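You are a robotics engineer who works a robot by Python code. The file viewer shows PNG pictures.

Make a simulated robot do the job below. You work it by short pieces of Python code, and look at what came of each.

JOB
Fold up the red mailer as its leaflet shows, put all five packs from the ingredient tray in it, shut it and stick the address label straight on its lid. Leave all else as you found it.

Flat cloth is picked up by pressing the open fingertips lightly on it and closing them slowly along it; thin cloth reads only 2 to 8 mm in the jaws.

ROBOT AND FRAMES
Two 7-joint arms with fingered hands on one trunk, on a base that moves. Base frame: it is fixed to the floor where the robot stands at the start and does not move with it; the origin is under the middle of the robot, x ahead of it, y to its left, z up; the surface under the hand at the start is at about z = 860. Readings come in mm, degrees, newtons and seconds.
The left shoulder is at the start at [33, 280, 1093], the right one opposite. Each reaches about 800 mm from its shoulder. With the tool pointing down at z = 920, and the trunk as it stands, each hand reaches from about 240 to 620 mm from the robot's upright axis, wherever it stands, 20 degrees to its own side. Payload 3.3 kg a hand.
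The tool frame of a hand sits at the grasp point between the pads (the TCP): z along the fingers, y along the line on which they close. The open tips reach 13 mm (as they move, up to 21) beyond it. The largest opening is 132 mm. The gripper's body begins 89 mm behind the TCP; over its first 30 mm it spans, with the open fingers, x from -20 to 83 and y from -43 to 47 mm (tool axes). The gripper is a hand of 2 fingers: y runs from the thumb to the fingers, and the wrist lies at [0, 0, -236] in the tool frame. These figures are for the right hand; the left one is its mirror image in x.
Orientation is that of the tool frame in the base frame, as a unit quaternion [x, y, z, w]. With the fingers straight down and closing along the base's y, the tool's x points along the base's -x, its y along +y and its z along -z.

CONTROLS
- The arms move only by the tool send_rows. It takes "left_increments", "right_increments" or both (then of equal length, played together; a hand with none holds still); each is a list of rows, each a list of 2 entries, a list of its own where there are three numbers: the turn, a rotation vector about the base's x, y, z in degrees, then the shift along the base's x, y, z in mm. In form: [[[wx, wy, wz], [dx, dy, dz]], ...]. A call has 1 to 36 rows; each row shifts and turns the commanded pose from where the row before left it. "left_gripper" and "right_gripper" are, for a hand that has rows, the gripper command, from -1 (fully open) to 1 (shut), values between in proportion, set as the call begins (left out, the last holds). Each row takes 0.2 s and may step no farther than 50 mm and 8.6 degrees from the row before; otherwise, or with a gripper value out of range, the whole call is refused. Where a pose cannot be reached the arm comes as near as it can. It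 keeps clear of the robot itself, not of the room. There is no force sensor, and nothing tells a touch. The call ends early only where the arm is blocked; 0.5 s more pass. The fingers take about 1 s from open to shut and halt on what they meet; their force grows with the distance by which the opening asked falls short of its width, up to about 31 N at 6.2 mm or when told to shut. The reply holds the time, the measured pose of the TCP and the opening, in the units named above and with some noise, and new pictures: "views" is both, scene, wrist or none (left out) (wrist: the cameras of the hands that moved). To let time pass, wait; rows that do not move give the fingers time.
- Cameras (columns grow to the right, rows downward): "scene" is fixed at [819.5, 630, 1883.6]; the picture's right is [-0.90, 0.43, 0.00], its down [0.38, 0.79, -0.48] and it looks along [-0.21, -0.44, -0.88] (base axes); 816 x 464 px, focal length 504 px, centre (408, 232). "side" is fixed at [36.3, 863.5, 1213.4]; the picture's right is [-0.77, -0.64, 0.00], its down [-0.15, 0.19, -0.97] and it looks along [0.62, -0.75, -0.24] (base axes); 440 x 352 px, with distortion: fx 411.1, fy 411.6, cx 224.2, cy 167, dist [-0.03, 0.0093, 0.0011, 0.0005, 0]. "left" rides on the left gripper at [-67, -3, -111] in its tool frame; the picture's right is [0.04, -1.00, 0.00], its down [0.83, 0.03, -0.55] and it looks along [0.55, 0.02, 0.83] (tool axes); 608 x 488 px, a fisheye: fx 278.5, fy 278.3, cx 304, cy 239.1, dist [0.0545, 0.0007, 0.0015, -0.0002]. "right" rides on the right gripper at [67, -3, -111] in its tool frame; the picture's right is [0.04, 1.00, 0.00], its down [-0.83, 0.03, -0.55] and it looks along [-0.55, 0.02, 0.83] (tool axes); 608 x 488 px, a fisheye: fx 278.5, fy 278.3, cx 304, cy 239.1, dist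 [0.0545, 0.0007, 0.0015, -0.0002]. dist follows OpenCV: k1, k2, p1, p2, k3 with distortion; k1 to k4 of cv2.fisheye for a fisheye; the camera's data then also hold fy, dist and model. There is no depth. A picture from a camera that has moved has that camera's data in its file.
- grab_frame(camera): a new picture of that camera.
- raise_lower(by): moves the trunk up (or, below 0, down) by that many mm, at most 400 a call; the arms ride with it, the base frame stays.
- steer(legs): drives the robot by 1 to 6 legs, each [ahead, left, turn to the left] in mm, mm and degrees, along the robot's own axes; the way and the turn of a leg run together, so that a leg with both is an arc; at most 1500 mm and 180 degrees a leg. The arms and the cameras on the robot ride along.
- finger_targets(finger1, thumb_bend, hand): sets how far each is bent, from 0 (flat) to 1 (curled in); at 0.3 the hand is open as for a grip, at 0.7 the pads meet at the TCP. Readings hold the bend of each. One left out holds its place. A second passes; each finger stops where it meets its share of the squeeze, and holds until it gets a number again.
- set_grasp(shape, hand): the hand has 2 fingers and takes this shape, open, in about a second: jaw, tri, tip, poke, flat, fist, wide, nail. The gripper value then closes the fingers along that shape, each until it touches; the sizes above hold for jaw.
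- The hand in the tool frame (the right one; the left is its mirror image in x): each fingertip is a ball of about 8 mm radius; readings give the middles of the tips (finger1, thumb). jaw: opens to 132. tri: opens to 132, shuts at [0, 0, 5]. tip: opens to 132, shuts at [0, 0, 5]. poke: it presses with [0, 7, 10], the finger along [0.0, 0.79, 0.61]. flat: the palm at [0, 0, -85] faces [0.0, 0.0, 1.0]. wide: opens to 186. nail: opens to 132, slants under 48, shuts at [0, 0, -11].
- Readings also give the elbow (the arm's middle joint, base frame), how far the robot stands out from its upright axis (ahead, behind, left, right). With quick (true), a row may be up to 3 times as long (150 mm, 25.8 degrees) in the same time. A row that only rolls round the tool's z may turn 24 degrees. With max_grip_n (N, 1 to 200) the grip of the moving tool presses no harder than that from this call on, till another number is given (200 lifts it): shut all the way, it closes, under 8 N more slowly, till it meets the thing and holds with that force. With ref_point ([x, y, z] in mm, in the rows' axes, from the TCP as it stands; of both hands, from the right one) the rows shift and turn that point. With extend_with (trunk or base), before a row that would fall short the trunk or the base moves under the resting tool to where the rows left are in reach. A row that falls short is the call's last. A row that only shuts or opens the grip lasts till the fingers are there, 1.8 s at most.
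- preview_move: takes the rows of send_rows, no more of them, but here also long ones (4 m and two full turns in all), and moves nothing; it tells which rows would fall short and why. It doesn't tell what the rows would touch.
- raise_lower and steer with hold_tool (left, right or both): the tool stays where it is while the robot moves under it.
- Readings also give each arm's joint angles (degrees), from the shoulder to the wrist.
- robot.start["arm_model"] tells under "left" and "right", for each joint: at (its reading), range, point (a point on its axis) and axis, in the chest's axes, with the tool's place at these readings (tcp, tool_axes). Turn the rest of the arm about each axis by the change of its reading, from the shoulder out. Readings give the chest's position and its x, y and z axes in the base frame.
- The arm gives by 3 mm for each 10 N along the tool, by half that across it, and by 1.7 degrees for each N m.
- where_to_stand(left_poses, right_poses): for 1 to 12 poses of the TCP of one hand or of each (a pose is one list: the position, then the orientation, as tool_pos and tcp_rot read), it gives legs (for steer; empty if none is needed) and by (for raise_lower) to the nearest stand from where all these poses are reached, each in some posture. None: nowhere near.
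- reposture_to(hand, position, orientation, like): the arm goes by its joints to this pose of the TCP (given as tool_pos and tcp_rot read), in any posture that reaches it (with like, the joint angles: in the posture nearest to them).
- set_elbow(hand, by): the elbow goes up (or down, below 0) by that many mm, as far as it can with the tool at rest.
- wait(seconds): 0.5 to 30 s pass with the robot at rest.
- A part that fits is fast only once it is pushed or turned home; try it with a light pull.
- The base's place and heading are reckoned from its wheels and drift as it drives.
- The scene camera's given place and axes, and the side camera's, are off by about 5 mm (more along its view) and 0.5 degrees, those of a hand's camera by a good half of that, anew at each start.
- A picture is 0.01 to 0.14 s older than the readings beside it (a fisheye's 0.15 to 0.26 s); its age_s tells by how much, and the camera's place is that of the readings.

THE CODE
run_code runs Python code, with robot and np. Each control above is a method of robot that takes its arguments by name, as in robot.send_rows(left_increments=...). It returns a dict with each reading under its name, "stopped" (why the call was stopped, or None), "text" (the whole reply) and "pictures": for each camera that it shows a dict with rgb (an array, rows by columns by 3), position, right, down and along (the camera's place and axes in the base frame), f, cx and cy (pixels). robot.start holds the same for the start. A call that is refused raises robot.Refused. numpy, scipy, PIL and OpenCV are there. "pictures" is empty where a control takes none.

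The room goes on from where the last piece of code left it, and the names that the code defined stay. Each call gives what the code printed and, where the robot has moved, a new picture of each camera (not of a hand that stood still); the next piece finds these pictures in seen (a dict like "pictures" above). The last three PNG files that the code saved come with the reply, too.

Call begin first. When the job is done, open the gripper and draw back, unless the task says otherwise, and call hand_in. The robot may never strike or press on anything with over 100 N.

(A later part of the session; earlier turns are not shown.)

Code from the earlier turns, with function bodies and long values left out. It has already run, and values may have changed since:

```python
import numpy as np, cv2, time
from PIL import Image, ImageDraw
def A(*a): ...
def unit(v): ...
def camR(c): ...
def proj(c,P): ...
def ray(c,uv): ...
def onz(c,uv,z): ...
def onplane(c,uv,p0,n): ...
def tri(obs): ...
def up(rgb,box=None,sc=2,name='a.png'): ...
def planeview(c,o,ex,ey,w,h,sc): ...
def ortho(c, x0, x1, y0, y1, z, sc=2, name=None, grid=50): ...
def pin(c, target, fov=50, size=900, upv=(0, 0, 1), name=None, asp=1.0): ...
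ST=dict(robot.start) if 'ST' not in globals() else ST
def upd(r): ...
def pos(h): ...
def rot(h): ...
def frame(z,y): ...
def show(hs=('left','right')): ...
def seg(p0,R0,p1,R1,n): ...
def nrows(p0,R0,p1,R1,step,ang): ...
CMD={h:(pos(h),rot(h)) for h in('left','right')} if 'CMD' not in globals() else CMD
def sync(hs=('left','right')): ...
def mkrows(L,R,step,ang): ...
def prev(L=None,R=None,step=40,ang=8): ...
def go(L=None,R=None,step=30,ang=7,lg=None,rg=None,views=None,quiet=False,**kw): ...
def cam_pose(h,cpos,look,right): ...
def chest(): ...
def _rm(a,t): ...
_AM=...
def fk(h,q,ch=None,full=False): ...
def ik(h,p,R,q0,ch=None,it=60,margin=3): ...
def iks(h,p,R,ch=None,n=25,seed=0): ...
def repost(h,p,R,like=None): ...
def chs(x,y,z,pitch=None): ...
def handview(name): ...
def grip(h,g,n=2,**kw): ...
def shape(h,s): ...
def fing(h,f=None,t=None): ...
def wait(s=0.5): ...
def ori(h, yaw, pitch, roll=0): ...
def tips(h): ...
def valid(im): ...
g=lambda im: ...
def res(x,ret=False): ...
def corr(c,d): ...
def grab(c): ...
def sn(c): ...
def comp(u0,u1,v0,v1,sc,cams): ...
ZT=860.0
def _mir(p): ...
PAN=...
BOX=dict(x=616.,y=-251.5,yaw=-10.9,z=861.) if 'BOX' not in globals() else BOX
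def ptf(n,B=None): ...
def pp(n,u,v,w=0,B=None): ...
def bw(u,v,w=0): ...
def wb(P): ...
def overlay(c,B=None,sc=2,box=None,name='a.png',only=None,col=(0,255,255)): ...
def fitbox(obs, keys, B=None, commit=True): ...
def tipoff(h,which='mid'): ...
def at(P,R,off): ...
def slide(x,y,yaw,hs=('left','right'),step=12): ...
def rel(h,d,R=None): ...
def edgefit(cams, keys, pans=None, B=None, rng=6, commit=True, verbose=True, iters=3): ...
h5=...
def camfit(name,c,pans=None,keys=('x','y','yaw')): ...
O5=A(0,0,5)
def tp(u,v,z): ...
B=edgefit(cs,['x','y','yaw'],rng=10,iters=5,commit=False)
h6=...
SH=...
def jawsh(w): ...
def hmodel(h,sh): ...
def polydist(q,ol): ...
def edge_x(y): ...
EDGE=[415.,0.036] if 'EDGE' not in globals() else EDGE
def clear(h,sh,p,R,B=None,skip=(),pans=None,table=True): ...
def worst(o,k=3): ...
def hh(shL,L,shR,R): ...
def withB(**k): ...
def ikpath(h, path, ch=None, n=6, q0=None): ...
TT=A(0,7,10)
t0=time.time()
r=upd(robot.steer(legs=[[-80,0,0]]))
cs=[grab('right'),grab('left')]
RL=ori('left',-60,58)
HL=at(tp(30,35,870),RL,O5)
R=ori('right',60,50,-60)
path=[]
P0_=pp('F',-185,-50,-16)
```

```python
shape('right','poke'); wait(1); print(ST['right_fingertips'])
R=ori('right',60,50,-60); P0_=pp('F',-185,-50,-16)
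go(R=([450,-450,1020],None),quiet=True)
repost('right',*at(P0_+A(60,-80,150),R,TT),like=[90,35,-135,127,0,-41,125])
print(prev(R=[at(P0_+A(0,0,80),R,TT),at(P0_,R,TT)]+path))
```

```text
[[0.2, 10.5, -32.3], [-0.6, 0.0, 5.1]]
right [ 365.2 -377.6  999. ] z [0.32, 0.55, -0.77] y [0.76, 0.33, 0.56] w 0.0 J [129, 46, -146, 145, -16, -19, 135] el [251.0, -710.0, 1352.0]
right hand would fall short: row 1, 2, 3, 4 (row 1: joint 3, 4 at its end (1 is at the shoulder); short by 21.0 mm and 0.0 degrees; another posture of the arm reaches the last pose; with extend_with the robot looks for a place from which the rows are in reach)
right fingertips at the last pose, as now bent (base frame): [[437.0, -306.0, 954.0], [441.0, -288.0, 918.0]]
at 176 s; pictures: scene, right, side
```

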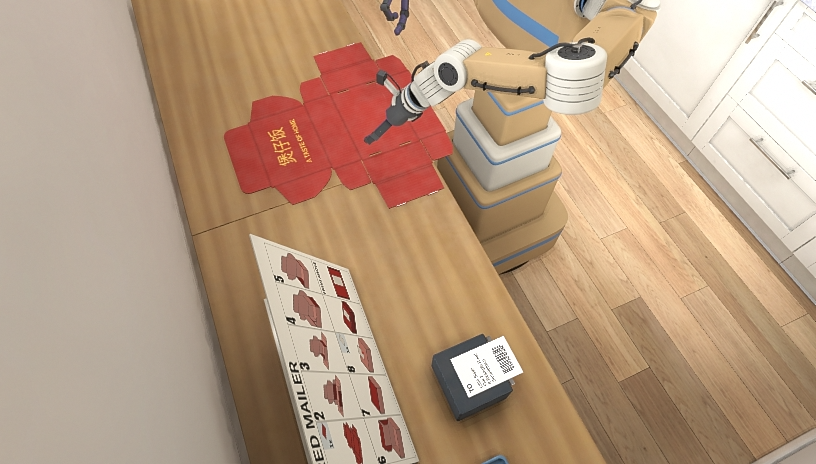

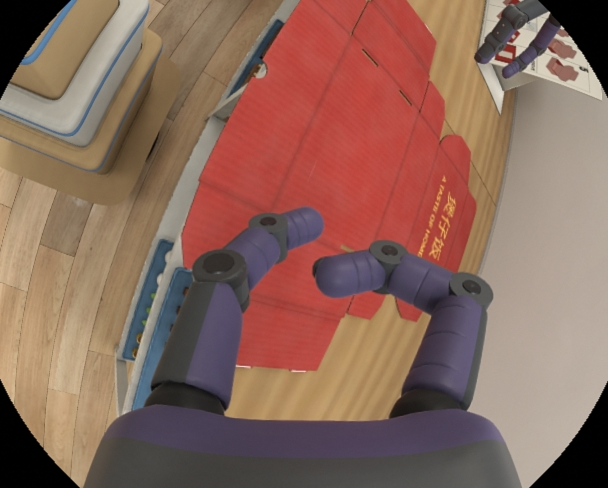

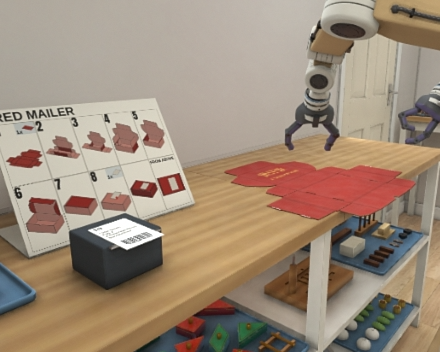

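```python
r=upd(robot.raise_lower(by=70)); sync(); print(ST['chest position'])
TT=tipoff('right','t'); print(TT)
HL=at(tp(36,35,870),RL,O5)
def fpath(angs,R,v=-40,r=144): return [at(pp('F',-r,v,-9,withB(F=a)),R,TT) for a in angs]
for o in [(60,50,-60),(60,42,-60),(70,42,-50)]:
    R=ori('right',*o); P0_=pp('F',-180,-45,-16)
    print(o,prev(R=[at(P0_+A(0,0,60),R,TT),at(P0_,R,TT)]+fpath((-5,30,60,90,125),R),L=[HL]))
```

```text
[49.2, -231.5, 1314.5]
[-0.6  0.   5.1]
(60, 50, -60) every row is in reach
left fingertips at the last pose, as now bent (base frame): [[578.0, -186.0, 870.0], [494.0, -234.0, 871.0]]
right fingertips at the last pose, as now bent (base frame): [[443.0, -299.0, 954.0], [447.0, -282.0, 919.0]]
(60, 42, -60) every row is in reach
left fingertips at the last pose, as now bent (base frame): [[578.0, -186.0, 870.0], [494.0, -234.0, 871.0]]
right fingertips at the last pose, as now bent (base frame): [[441.0, -303.0, 951.0], [447.0, -281.0, 919.0]]
(70, 42, -50) every row is in reach
left fingertips at the last pose, as now bent (base frame): [[578.0, -186.0, 870.0], [494.0, -234.0, 871.0]]
right fingertips at the last pose, as now bent (base frame): [[446.0, -305.0, 950.0], [447.0, -282.0, 919.0]]
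at 178 s; pictures: scene, right, left, side
```

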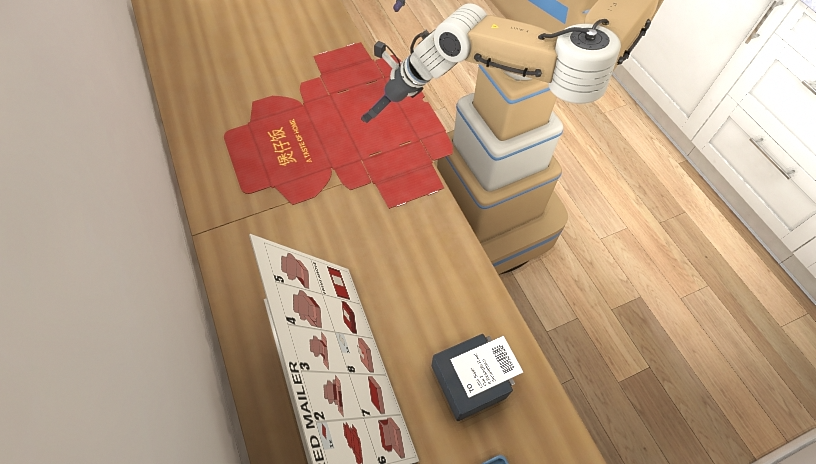

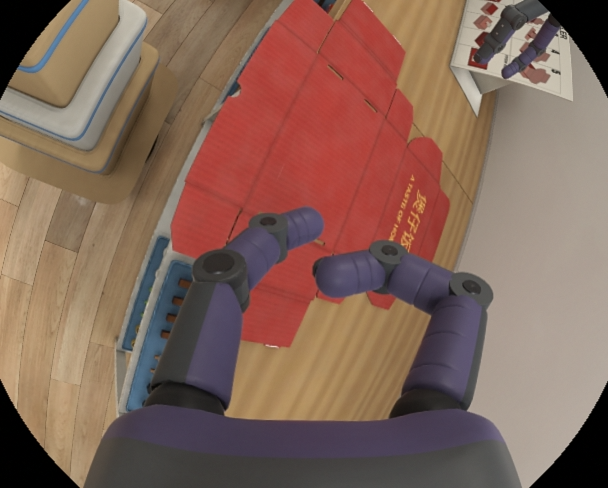

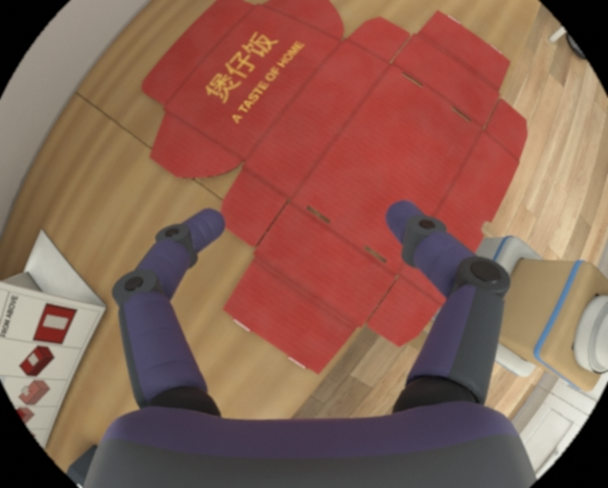

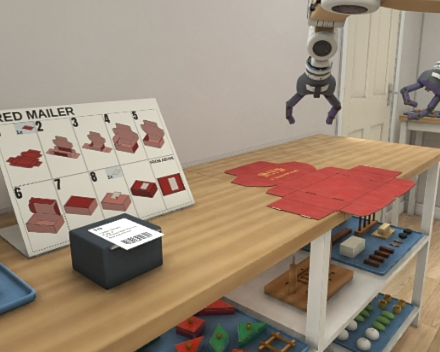

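```python
R=ori('right',60,44,-60)
go(L=at(tp(36,35,890),RL,O5),R=at(P0_+A(0,0,60),R,TT),quiet=True)
go(L=at(tp(36,35,870),RL,O5),R=at(P0_,R,TT),step=12)
go(R=fpath((-7,10,25,45),R),step=8); wait()
c45=[grab('scene'),grab('side'),grab('right'),grab('left')]
B=edgefit(c45,['F'],pans=['F','FL','FR'],B=withB(F=48),rng=8,commit=False)
go(R=fpath((25,10,-7),R),step=8,quiet=True); wait(1)
c45b=[grab('scene'),grab('side'),grab('right'),grab('left')]
Image.fromarray(np.vstack([overlay(c45[1],B,4,(200,120,440,240),None,only=['F','FL','FR']),np.array(up(c45b[1],(200,120,440,240),4,None))])).save('a.png')
```

```text
left err [ 0.7 -1.3  2.3] ang 0.3
right err [ 1.3  0.1 -0.5] ang 0.3
left [ 535.5 -209.9  876.5] z [0.26, -0.46, -0.85] y [0.87, 0.5, -0.0] w 77.2 J [81, 7, -125, 68, -22, 1, -174] el [352.0, 64.0, 1254.0]
right [ 316.8 -286.7  848.3] z [0.36, 0.63, -0.69] y [0.73, 0.27, 0.62] w 0.0 J [39, 41, -104, 115, 6, -35, 76] el [209.0, -679.0, 1124.0]
right err [ 0.1 -0.3 -0.2] ang 0.1
right [ 364.1 -283.6  903.4] z [0.36, 0.62, -0.69] y [0.73, 0.27, 0.62] w 0.0 J [51, 41, -99, 119, -11, -36, 92] el [248.0, -679.0, 1160.0]
{'F': 43.2} n 87 med 0.99
at 189 s; pictures: scene, right, left, side, a.png
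```

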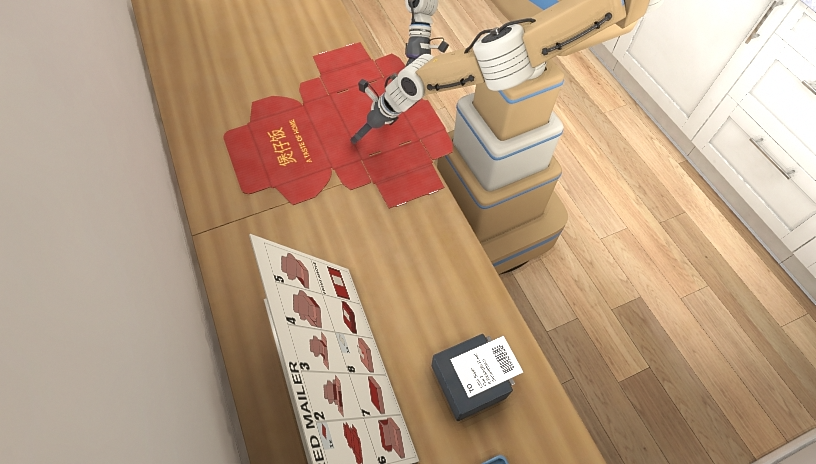

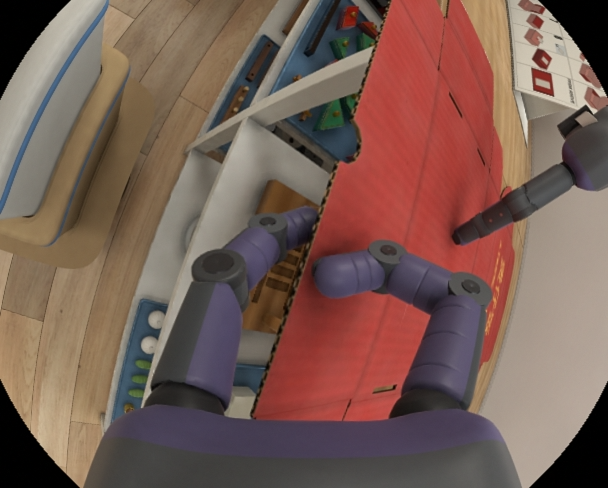

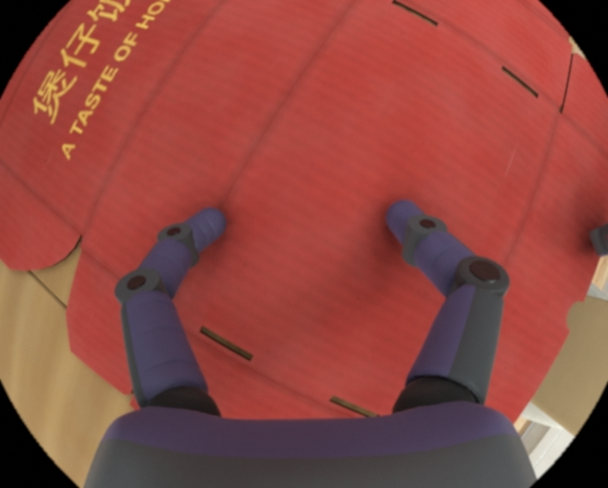

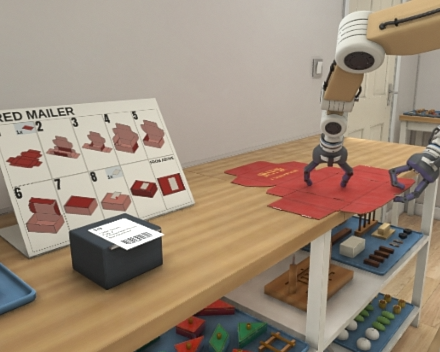

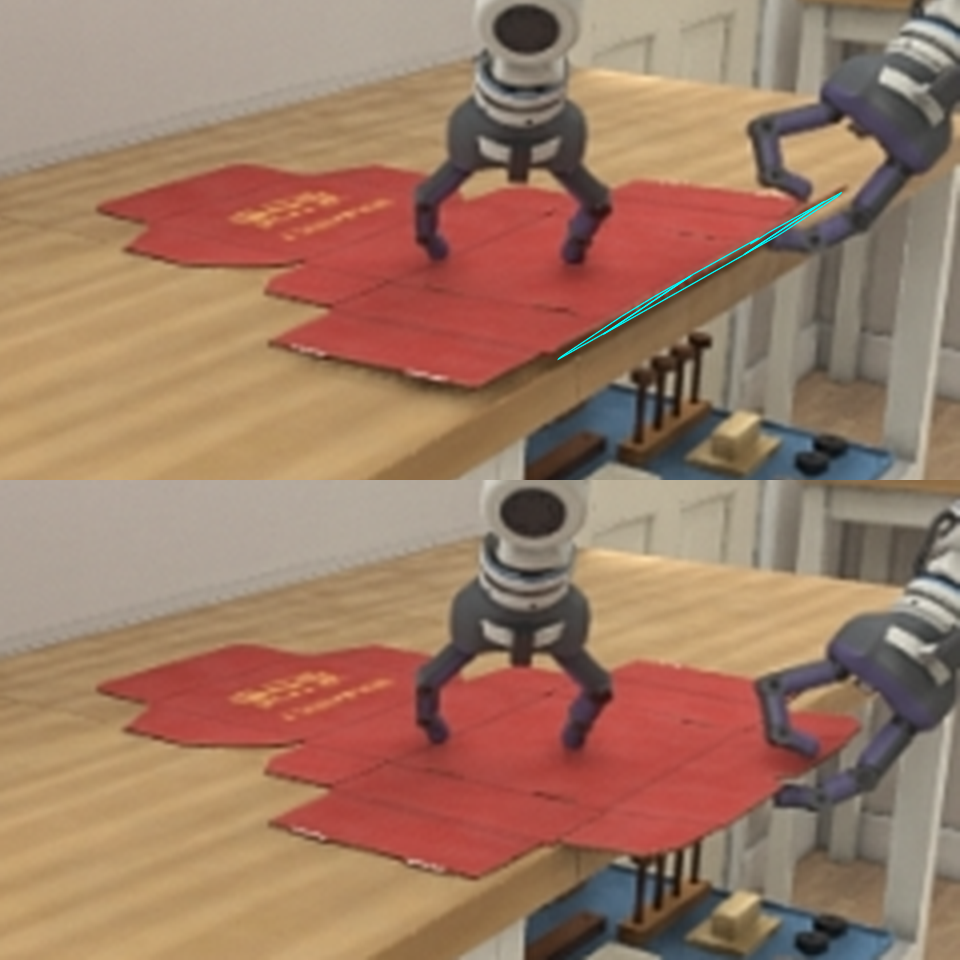

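```python
def fitF(a0):
    cs=[grab('scene'),grab('side'),grab('right'),grab('left')]
    B=edgefit(cs,['F'],pans=['F','FL','FR'],B=withB(F=a0),rng=10,iters=5,commit=False); return cs,B
cs,B=fitF(10)
go(L=at(tp(36,35,868.5),RL,O5),quiet=True)
go(R=fpath((10,25,45,60,75,90),R),step=8,quiet=True); wait()
c90,B90=fitF(88)
go(R=fpath((75,60,45,25,10),R),step=8,quiet=True); wait(1)
c90b,B90b=fitF(40)
Image.fromarray(np.vstack([overlay(c90[1],B90,4,(200,120,440,240),None,only=['F','FL','FR']),overlay(c90b[1],B90b,4,(200,120,440,240),None,only=['F','FL','FR'])])).save('a.png')
```

```text
{'F': 5.0} n 129 med 0.51
{'F': 88.5} n 146 med 1.50
{'F': 22.9} n 106 med 1.00
at 199 s; pictures: scene, right, left, side, a.png
```

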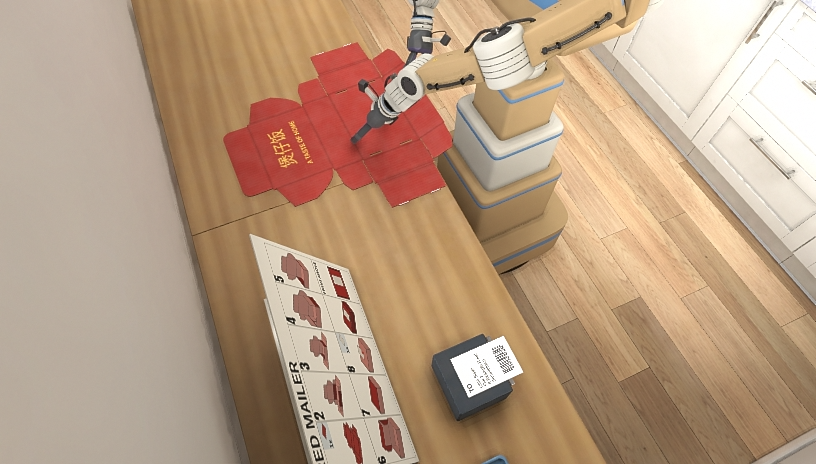

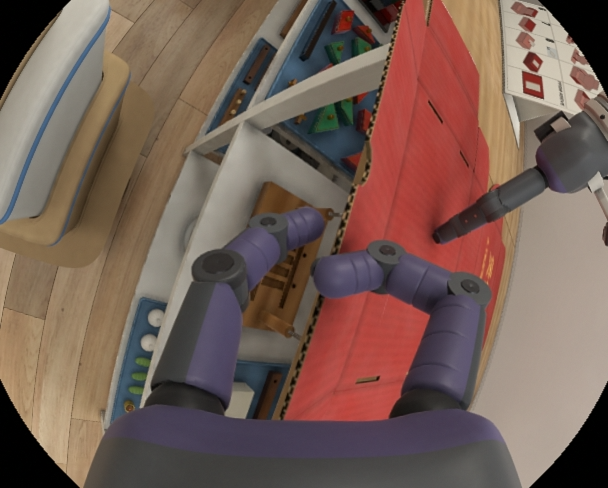

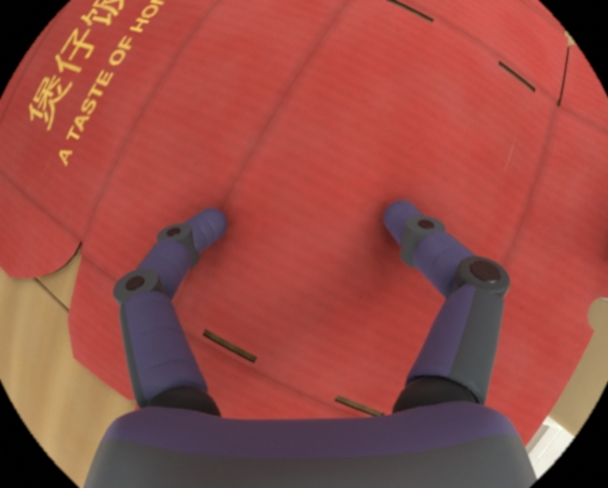

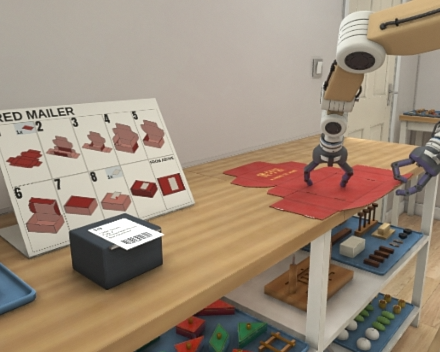

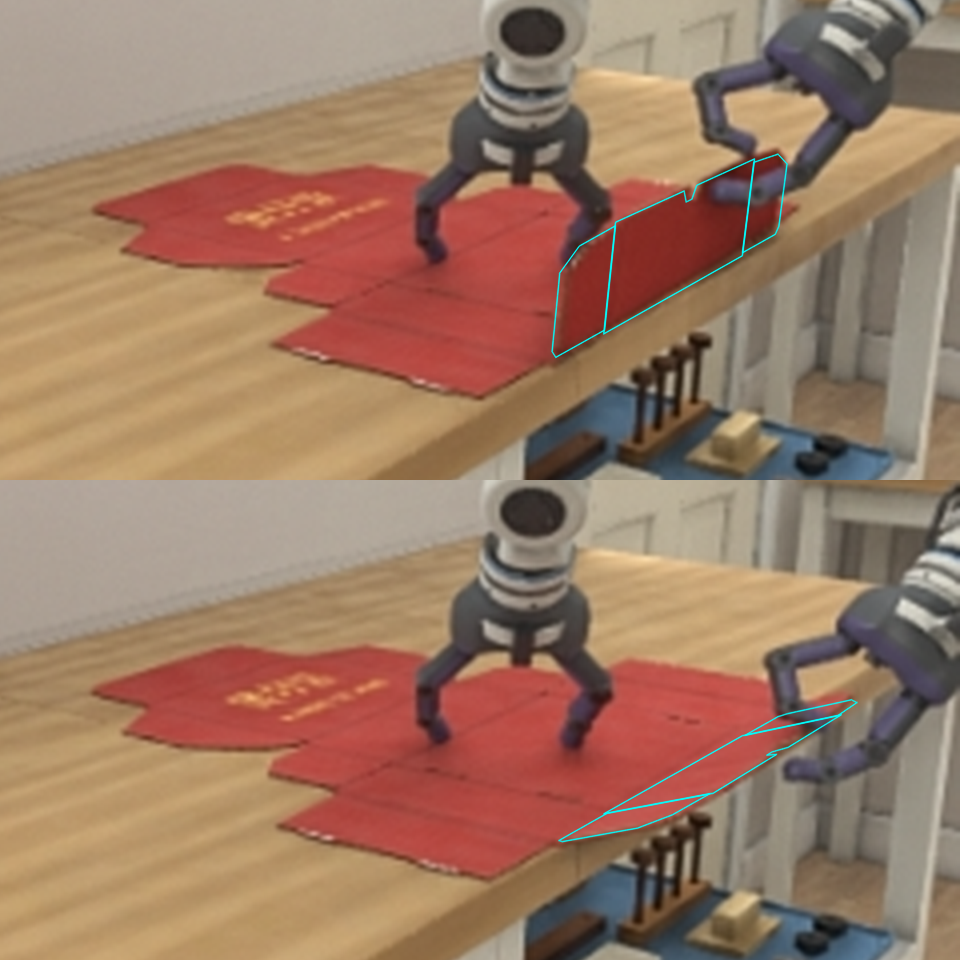

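```python
fing('right',f=0.3); wait(1); print(ST['right_fingertips']); TT=tipoff('right','t')
cs,B=fitF(35)
edgefit(cs,['x','y','yaw'],pans=['OL','OR','IL','IR','BL','BR','WL','WR','T'])
go(R=fpath((25,45,60,75,90),R),step=8,quiet=True); wait()
go(R=rel('right',[-75,-20,0]),step=10,quiet=True); wait(1)
c90b,B90b=fitF(50)
wait(5); fitF(B90b['F'])
overlay(c90b[1],B90b,4,(200,120,440,240),'a.png',only=['F','FL','FR']);
```

```text
[[-0.4, 87.8, -4.1], [0.0, 1.4, 4.3]]
{'F': 64.2} n 69 med 3.49
{'x': 523.3, 'y': -230.7, 'yaw': 2.2} n 228 med 0.92
{'F': 49.3} n 76 med 3.48
{'F': 49.8} n 73 med 3.59
at 214 s; pictures: scene, right, left, side, a.png
```

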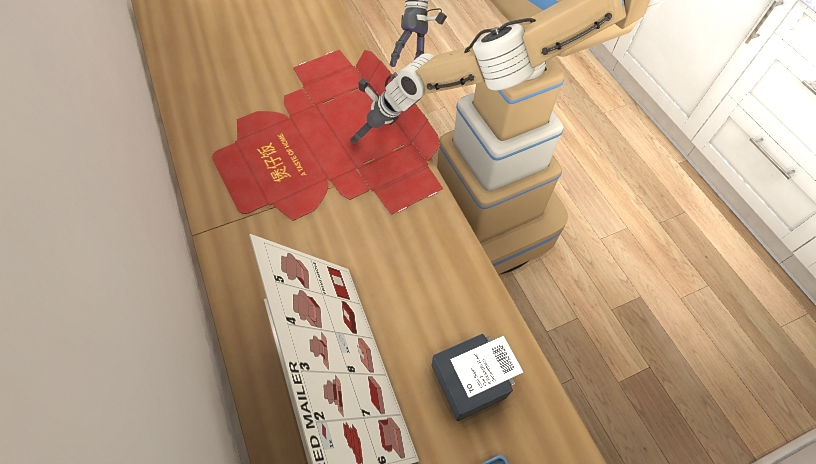

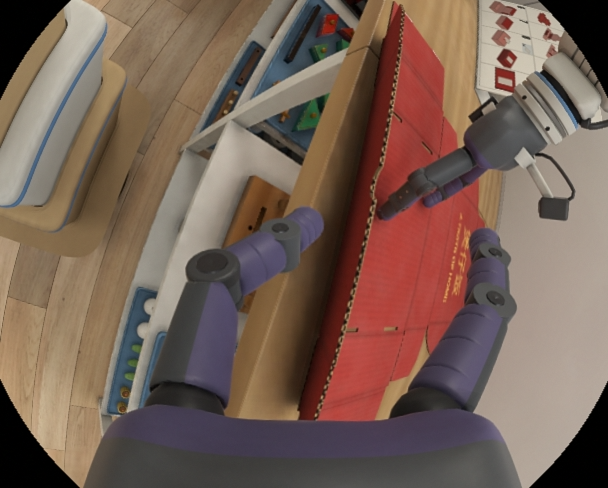

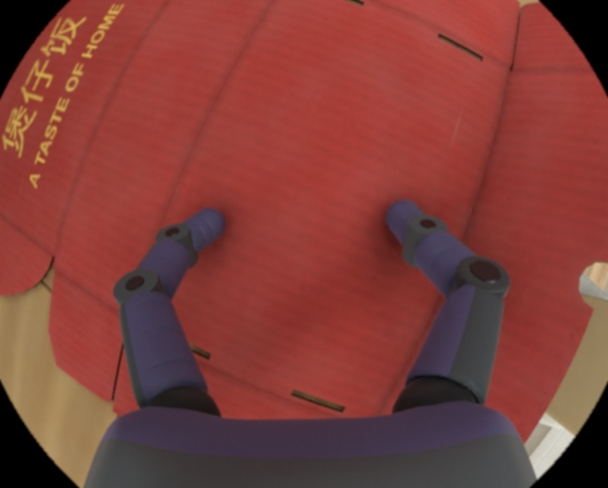

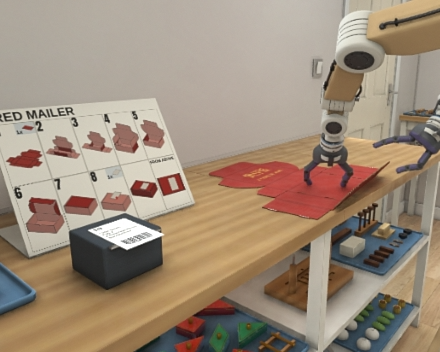

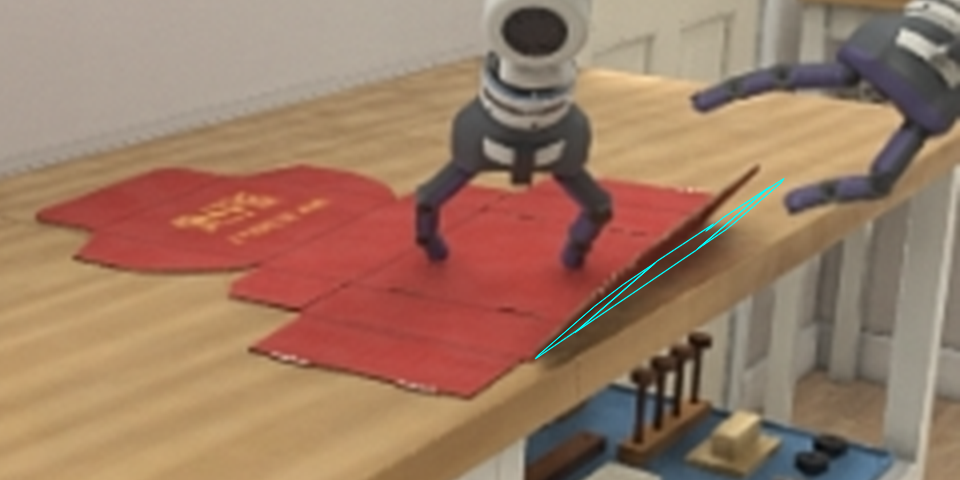

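```python
h5+=r'''
def classes(c):
    im=cv2.GaussianBlur(c['rgb'],(0,0),0.6).astype(np.float32); r=(im[...,0]-im[...,1])/(im[...,0]+im[...,1]+10); gb=(im[...,1]-im[...,2])/(im[...,1]+im[...,2]+10)
    return (r>0.3),(r<0.2)&(r>0.04)&(gb>0.1)
def render(c,B,sc=1):
    H,W=c['rgb'].shape[:2]; m=np.zeros((int(H*sc),int(W*sc)),np.uint8)
    for n,(par,hp,ax,ol) in PAN.items():
        R,t=ptf(n,B); P=np.c_[np.array(ol+ol[:1],float),np.zeros(len(ol)+1)]@R.T+t
        if c.get('model')=='fisheye': P=(P[:-1,None]+np.linspace(0,1,6)[None,:5,None]*(P[1:]-P[:-1])[:,None]).reshape(-1,3)
        cv2.fillPoly(m,[np.round(np.clip(proj(c,P)*sc-0.5,-2000,3000)*16).astype(np.int32)],1,cv2.LINE_8,4)
    return m>0
def silfit(cams,keys,B=None,commit=True,step=None):
    B=dict(B or BOX); CL=[classes(c) for c in cams]; wt=[0.25 if c.get('model')=='fisheye' else 1 for c in cams]
    def cost(b):
        s=0
        for c,(rd,tb),w in zip(cams,CL,wt):
            m=render(c,b); s+=w*(np.count_nonzero(rd&~m)+np.count_nonzero(tb&m))
        return s
    best=cost(B)
    for st in step or (12,6,3,1.5,0.7):
        for it in range(12):
            imp=False
            for k in keys:
                for sg in(1,-1):
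                    b=dict(B); b[k]=round(b.get(k,0)+sg*st*(0.3 if k in('yaw','pitch','roll') else 1),2); v=cost(b)
                    if v<best: best=v;B=b;imp=True;break
            if not imp: break
    print({k:round(B.get(k,0),1) for k in keys},'cost',best)
    if commit: BOX.update(B)
    return B
def allc(): return [grab(n) for n in('scene','side','right','left')]
def sheet(cs,B=None,name='a.png',only=None):
    ctr=bw(0,0,30); ims=[]
    for c in cs:
        if c.get('model')=='fisheye': im=overlay(c,B,1.15,None,None,only)[:540,:700]
        else:
            u,v=proj(c,ctr)[0]; H,W=c['rgb'].shape[:2]; s=3.0 if W>600 else 3.4; w,h=700/s,540/s
            x0=int(np.clip(u-w/2-(15 if W>600 else 0),0,W-w-1)); y0=int(np.clip(v-h/2,0,H-h-1)); im=overlay(c,B,s,(x0,y0,x0+w+1,y0+h+1),None,only)[:540,:700]
        o=np.zeros((540,700,3),np.uint8); o[:im.shape[0],:im.shape[1]]=im; ims.append(o)
    if len(ims)%2: ims.append(ims[0]*0)
    Image.fromarray(np.vstack([np.hstack(ims[i:i+2]) for i in range(0,len(ims),2)])).save(name)
'''
open('h5.py','w').write(h5); exec(h5)
BOX['F']=55; t0=time.time(); cs=allc()
silfit(cs,['x','y','yaw','F']); edgefit(cs,['x','y','yaw','F'],rng=4); print(time.time()-t0)
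sheet(cs); print(tips('left'),pos('left')-CMD['left'][0],ST['left_fingertips'])
```

```text
{'x': 533.8, 'y': -235.2, 'yaw': 4.9, 'F': 58.0} cost 4897.5
{'x': 534.0, 'y': -235.9, 'yaw': 5.0, 'F': 54.1} n 577 med 0.49
7.661736726760864
[[ 578.4 -186.1  874.4]
 [ 495.6 -235.2  873.3]] [0.8 0.7 5.2] [[0.0, 48.0, 4.5], [-0.9, -48.3, 5.6]]
at 214 s; pictures: a.png
```

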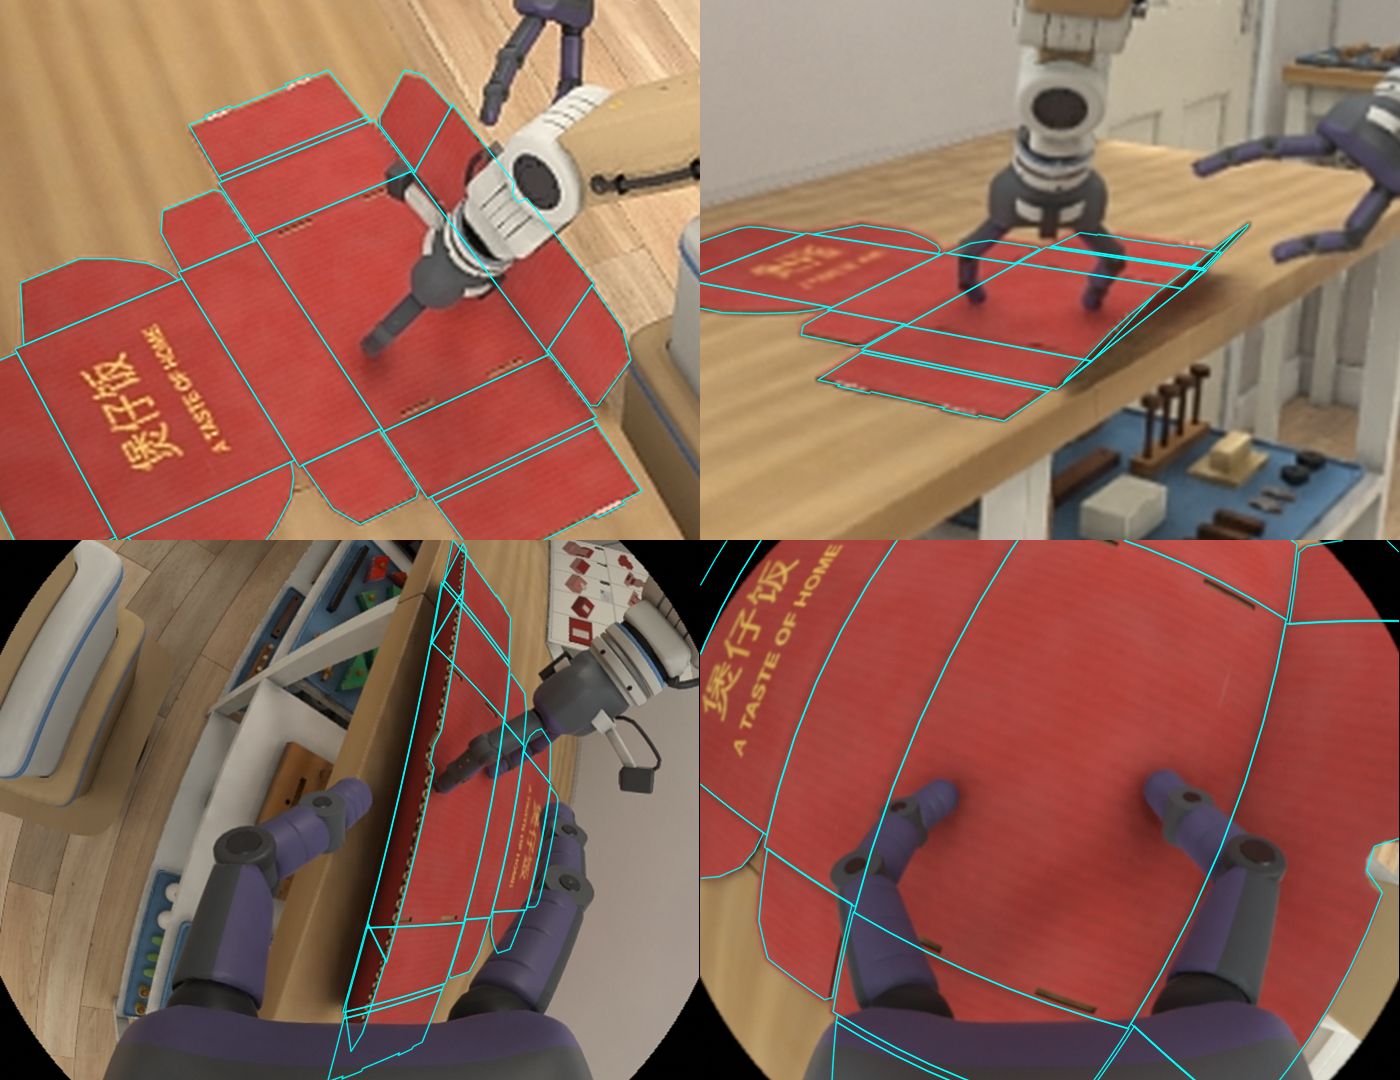

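```python
go(L=rel('left',[0,0,15]),quiet=True)
RL=ori('left',-55,58); HL=at(tp(38,30,868.5),RL,O5)
R=ori('right',62,44,-60); shp=np.array([SH['b20'][0],SH['poke'][1]],float)
path=fpath((45,60,75,90,105,114,122),R,v=-20)
for a,p in zip((45,90,122),(path[0],path[3],path[-1])): print(worst(clear('right',shp,*p,withB(F=max(a,55)),skip=[('F','ttip')])),hh(jawsh(77),HL,shp,p))
print(worst(clear('left',jawsh(77),*HL,withB(F=122),pans=['F','FL'],table=False)))
print(prev(L=HL,R=path))
```

```text
[(9.3, 'F', 't3'), (31.6, 'table', 'ttip'), (50.5, 'base', 'ttip')] (51.3, 't1', 'ftip')
[(-2.0, 'F', 't3'), (54.8, 'base', 'ttip'), (56.5, 'table', 'ttip')] (45.8, 'palm', 'ftip')
[(-1.5, 'F', 't3'), (49.8, 'base', 'ttip'), (51.6, 'table', 'ttip')] (28.2, 'cam', 'ftip')
[(9.3, 'F', 't1'), (48.2, 'FL', 'palm')]
every row is in reach
left fingertips at the last pose, as now bent (base frame): [[608.0, -176.0, 868.0], [530.0, -230.0, 869.0]]
right fingertips at the last pose, as now bent (base frame): [[545.0, -238.0, 984.0], [481.0, -259.0, 919.0]]
at 214 s; pictures: scene, left, side
```

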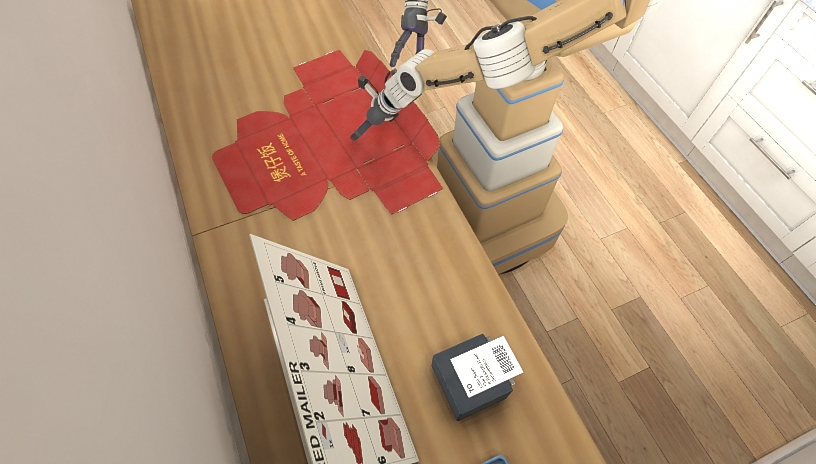

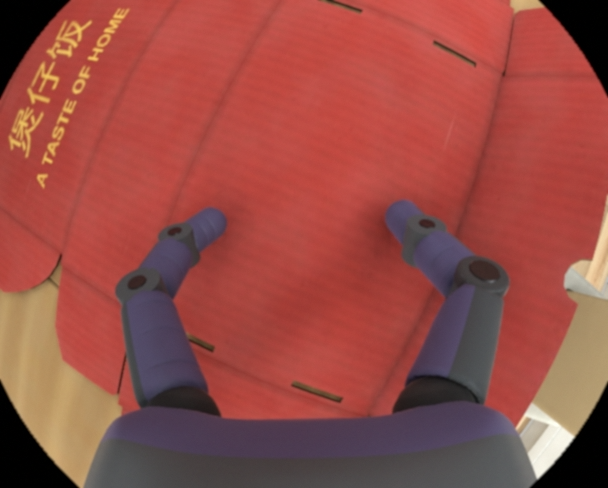

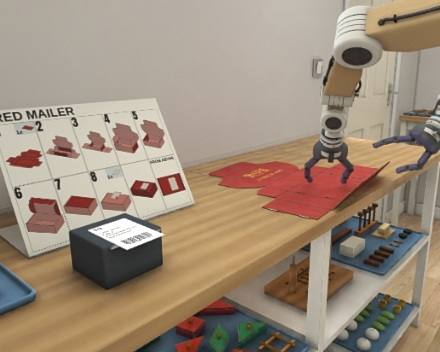

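```python
go(L=[at(tp(38,30,885),RL,O5),HL],step=10,quiet=True)
go(R=path,step=8,quiet=True); wait()
cs=allc(); Bo=edgefit(cs,['x','y','yaw','F'],B=withB(F=120),rng=8,commit=False)
go(R=fpath((110,95,80),R,v=-20),step=8,quiet=True); go(R=rel('right',[-45,-20,10]),step=10,quiet=True); wait(1)
cs=allc(); BOX['F']=86; edgefit(cs,['x','y','yaw','F'],rng=8); sheet(cs)
```

```text
left err [ 1.4 -1.8  4.3] ang 0.2
{'x': 538.6, 'y': -235.5, 'yaw': 5.7, 'F': 118.4} n 574 med 0.53
{'x': 539.2, 'y': -236.2, 'yaw': 5.8, 'F': 76.3} n 644 med 0.48
at 227 s; pictures: scene, right, left, side, a.png
```

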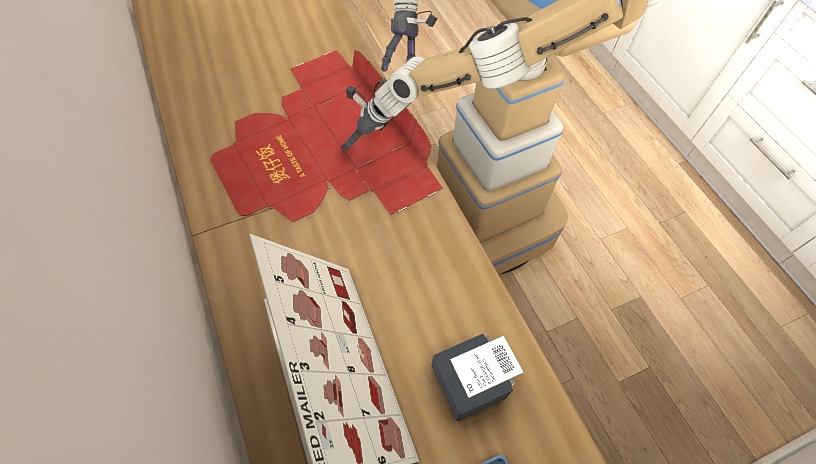

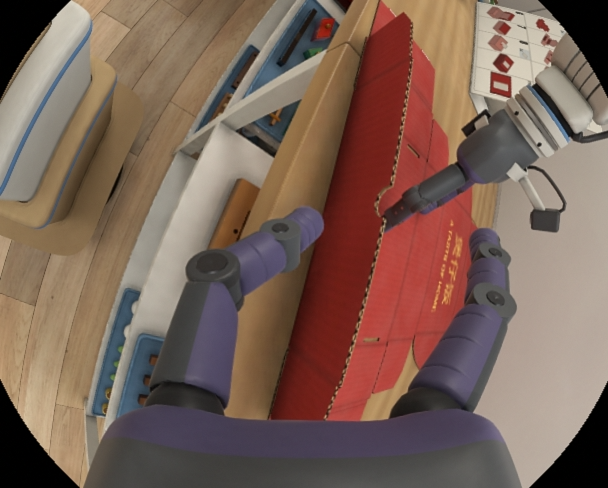

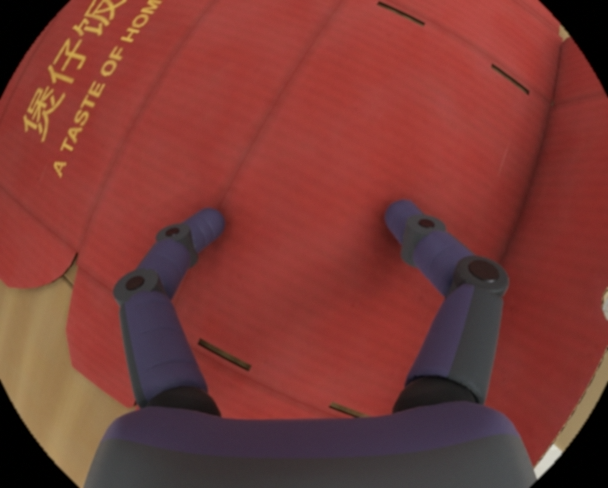

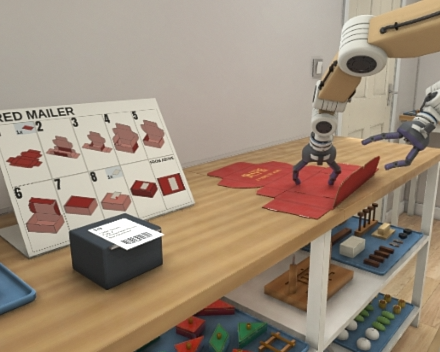

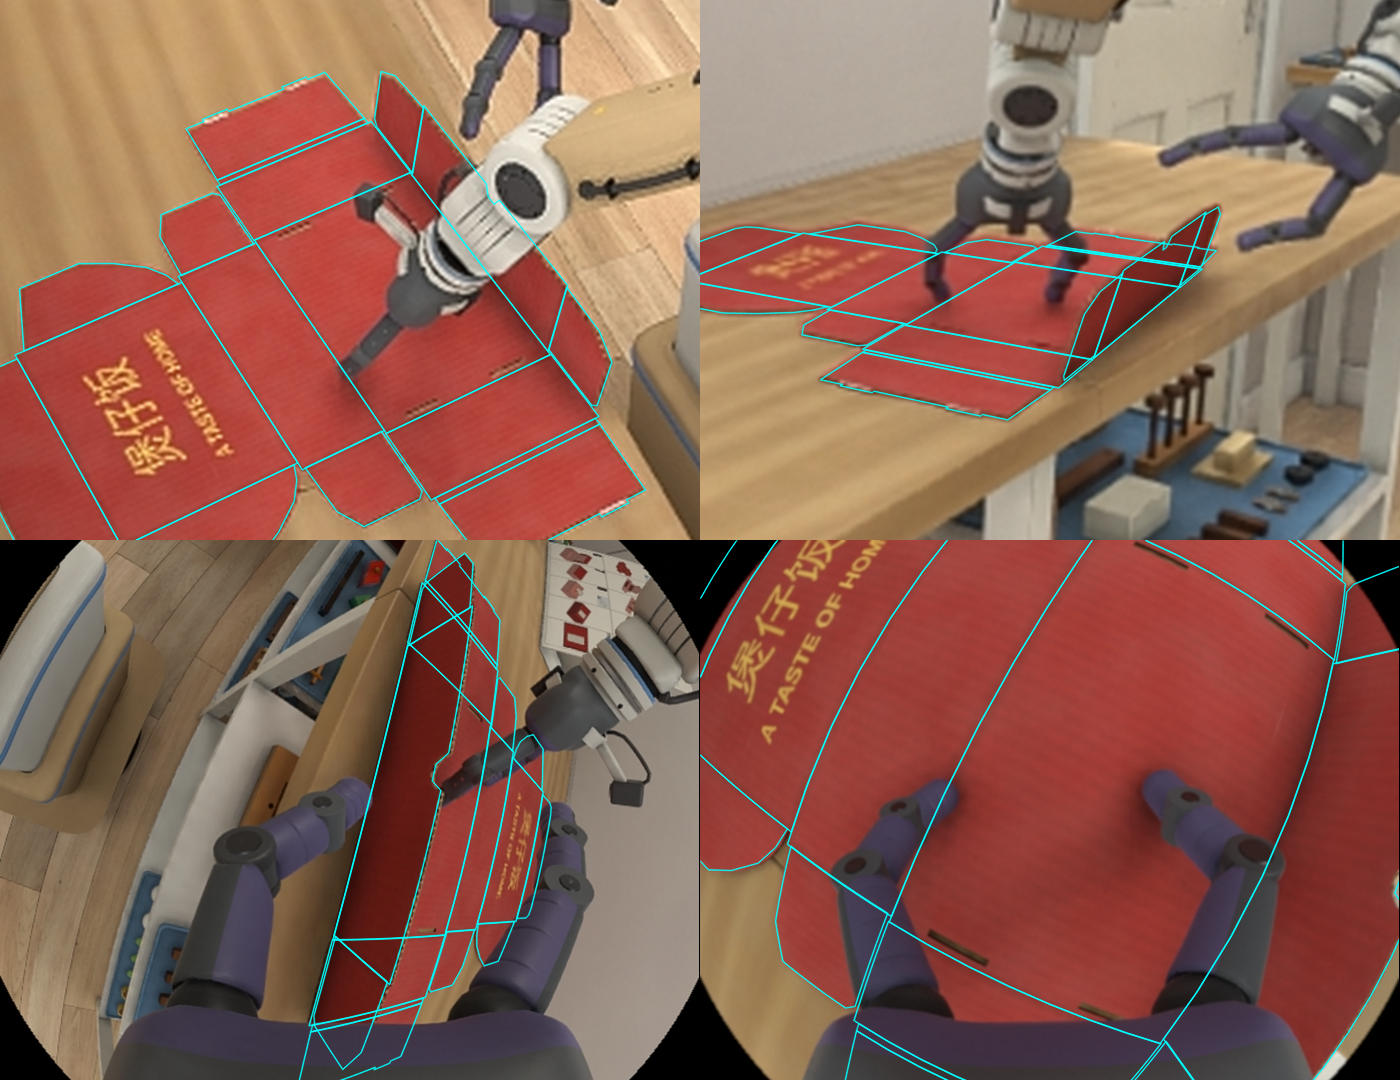

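```python
go(L=rel('left',[0,0,15]),lg=0.4,quiet=True); wait(0.6)
RL=ori('left',-55,52); HL=at(tp(46,25,867.5),RL,O5)
path=fpath((70,85,100,112,122,129,135),R,v=-15)
print(ST['left_width'],worst(clear('left',jawsh(40),*HL,withB(F=136),pans=['F','FL'],table=False)),hh(jawsh(40),HL,shp,path[-1]),worst(clear('right',shp,*path[-1],withB(F=135),skip=[('F','ttip')])))
print(prev(L=HL,R=path))
go(L=[at(tp(46,25,885),RL,O5),HL],step=10,quiet=True)
go(R=path,step=8,quiet=True); wait()
cs=allc(); Bo=edgefit(cs,['x','y','yaw','F'],B=withB(F=132),rng=8,commit=False)
go(R=fpath((120,105,90),R,v=-20),step=8,quiet=True); go(R=rel('right',[-45,-20,10]),step=10,quiet=True); wait(1)
cs=allc(); BOX['F']=86; edgefit(cs,['x','y','yaw','F'],rng=8);
```

```text
36.5 [(1.8, 'F', 't1'), (44.1, 'FL', 'palm')] (23.8, 't1', 'ttip') [(-1.2, 'F', 't3'), (42.3, 'base', 'ttip'), (44.1, 'table', 'ttip')]
every row is in reach
left fingertips at the last pose, as now bent (base frame): [[602.0, -192.0, 868.0], [562.0, -220.0, 869.0]]
right fingertips at the last pose, as now bent (base frame): [[562.0, -234.0, 977.0], [498.0, -255.0, 912.0]]
left err [2.3 0.2 5.3] ang 0.3
{'x': 540.8, 'y': -235.7, 'yaw': 6.4, 'F': 128.8} n 601 med 0.50
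{'x': 541.8, 'y': -235.7, 'yaw': 6.4, 'F': 92.7} n 675 med 0.51
at 239 s; pictures: scene, right, left, side
```

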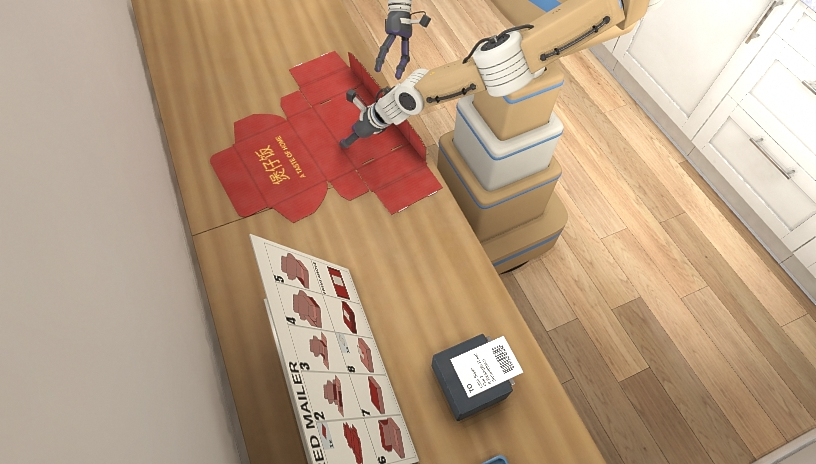

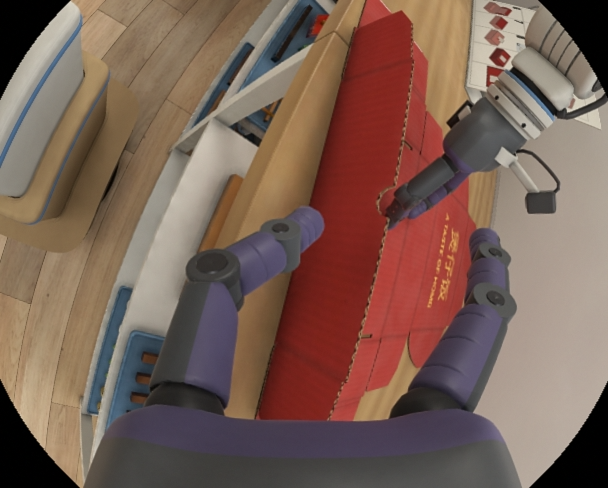

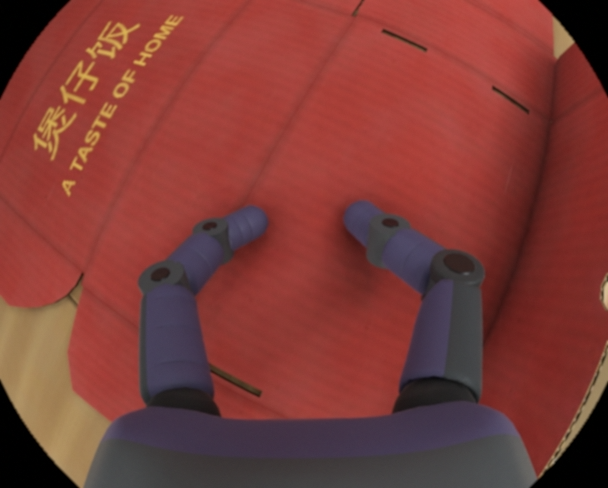

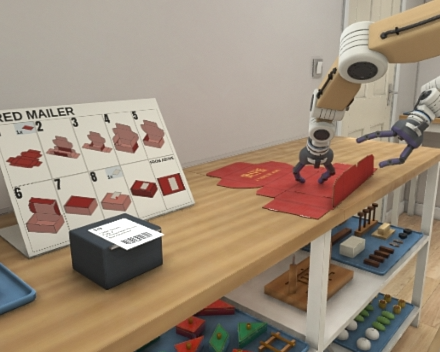

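```python
go(R=rel('right',[0,-130,90]),quiet=True)
shape('right','nail'); grip('right',0.3); wait(1); print(ST['right_fingertips'])
FT=tipoff('right','f')
Rn=ori('right',BOX['yaw'],82,90)
P=tp(-92,-255,890)
o=iks('right',*at(P,Rn,FT),n=12); print([(int(m),np.round(q).astype(int).tolist()) for m,q,e in o[:3]])
show(); print(prev(R=[at(P+A(0,0,110),Rn,FT),at(P,Rn,FT)]))
```

```text
[[0.0, 31.3, -10.9], [0.2, -31.9, -11.1]]
[(15, [75, 29, -94, 71, -69, -14, -56]), (14, [29, 2, -16, 78, 48, -101, 141]), (10, [26, 0, -8, 82, 20, -100, 161])]
left [ 580.8 -205.8  877.3] z [0.36, -0.51, -0.79] y [0.82, 0.57, 0.0] w 41.9 J [78, 6, -125, 58, -14, 4, -174] el [344.0, 61.0, 1236.0]
right [ 402.6 -418.  1027.9] z [0.33, 0.64, -0.69] y [0.73, 0.29, 0.62] w 47.7 J [72, 70, -88, 130, -35, -7, 107] el [186.0, -776.0, 1275.0]
every row is in reach
right fingertips at the last pose, as now bent (base frame): [[478.0, -500.0, 891.0], [540.0, -493.0, 900.0]]
at 245 s; pictures: scene, right, left, side
```

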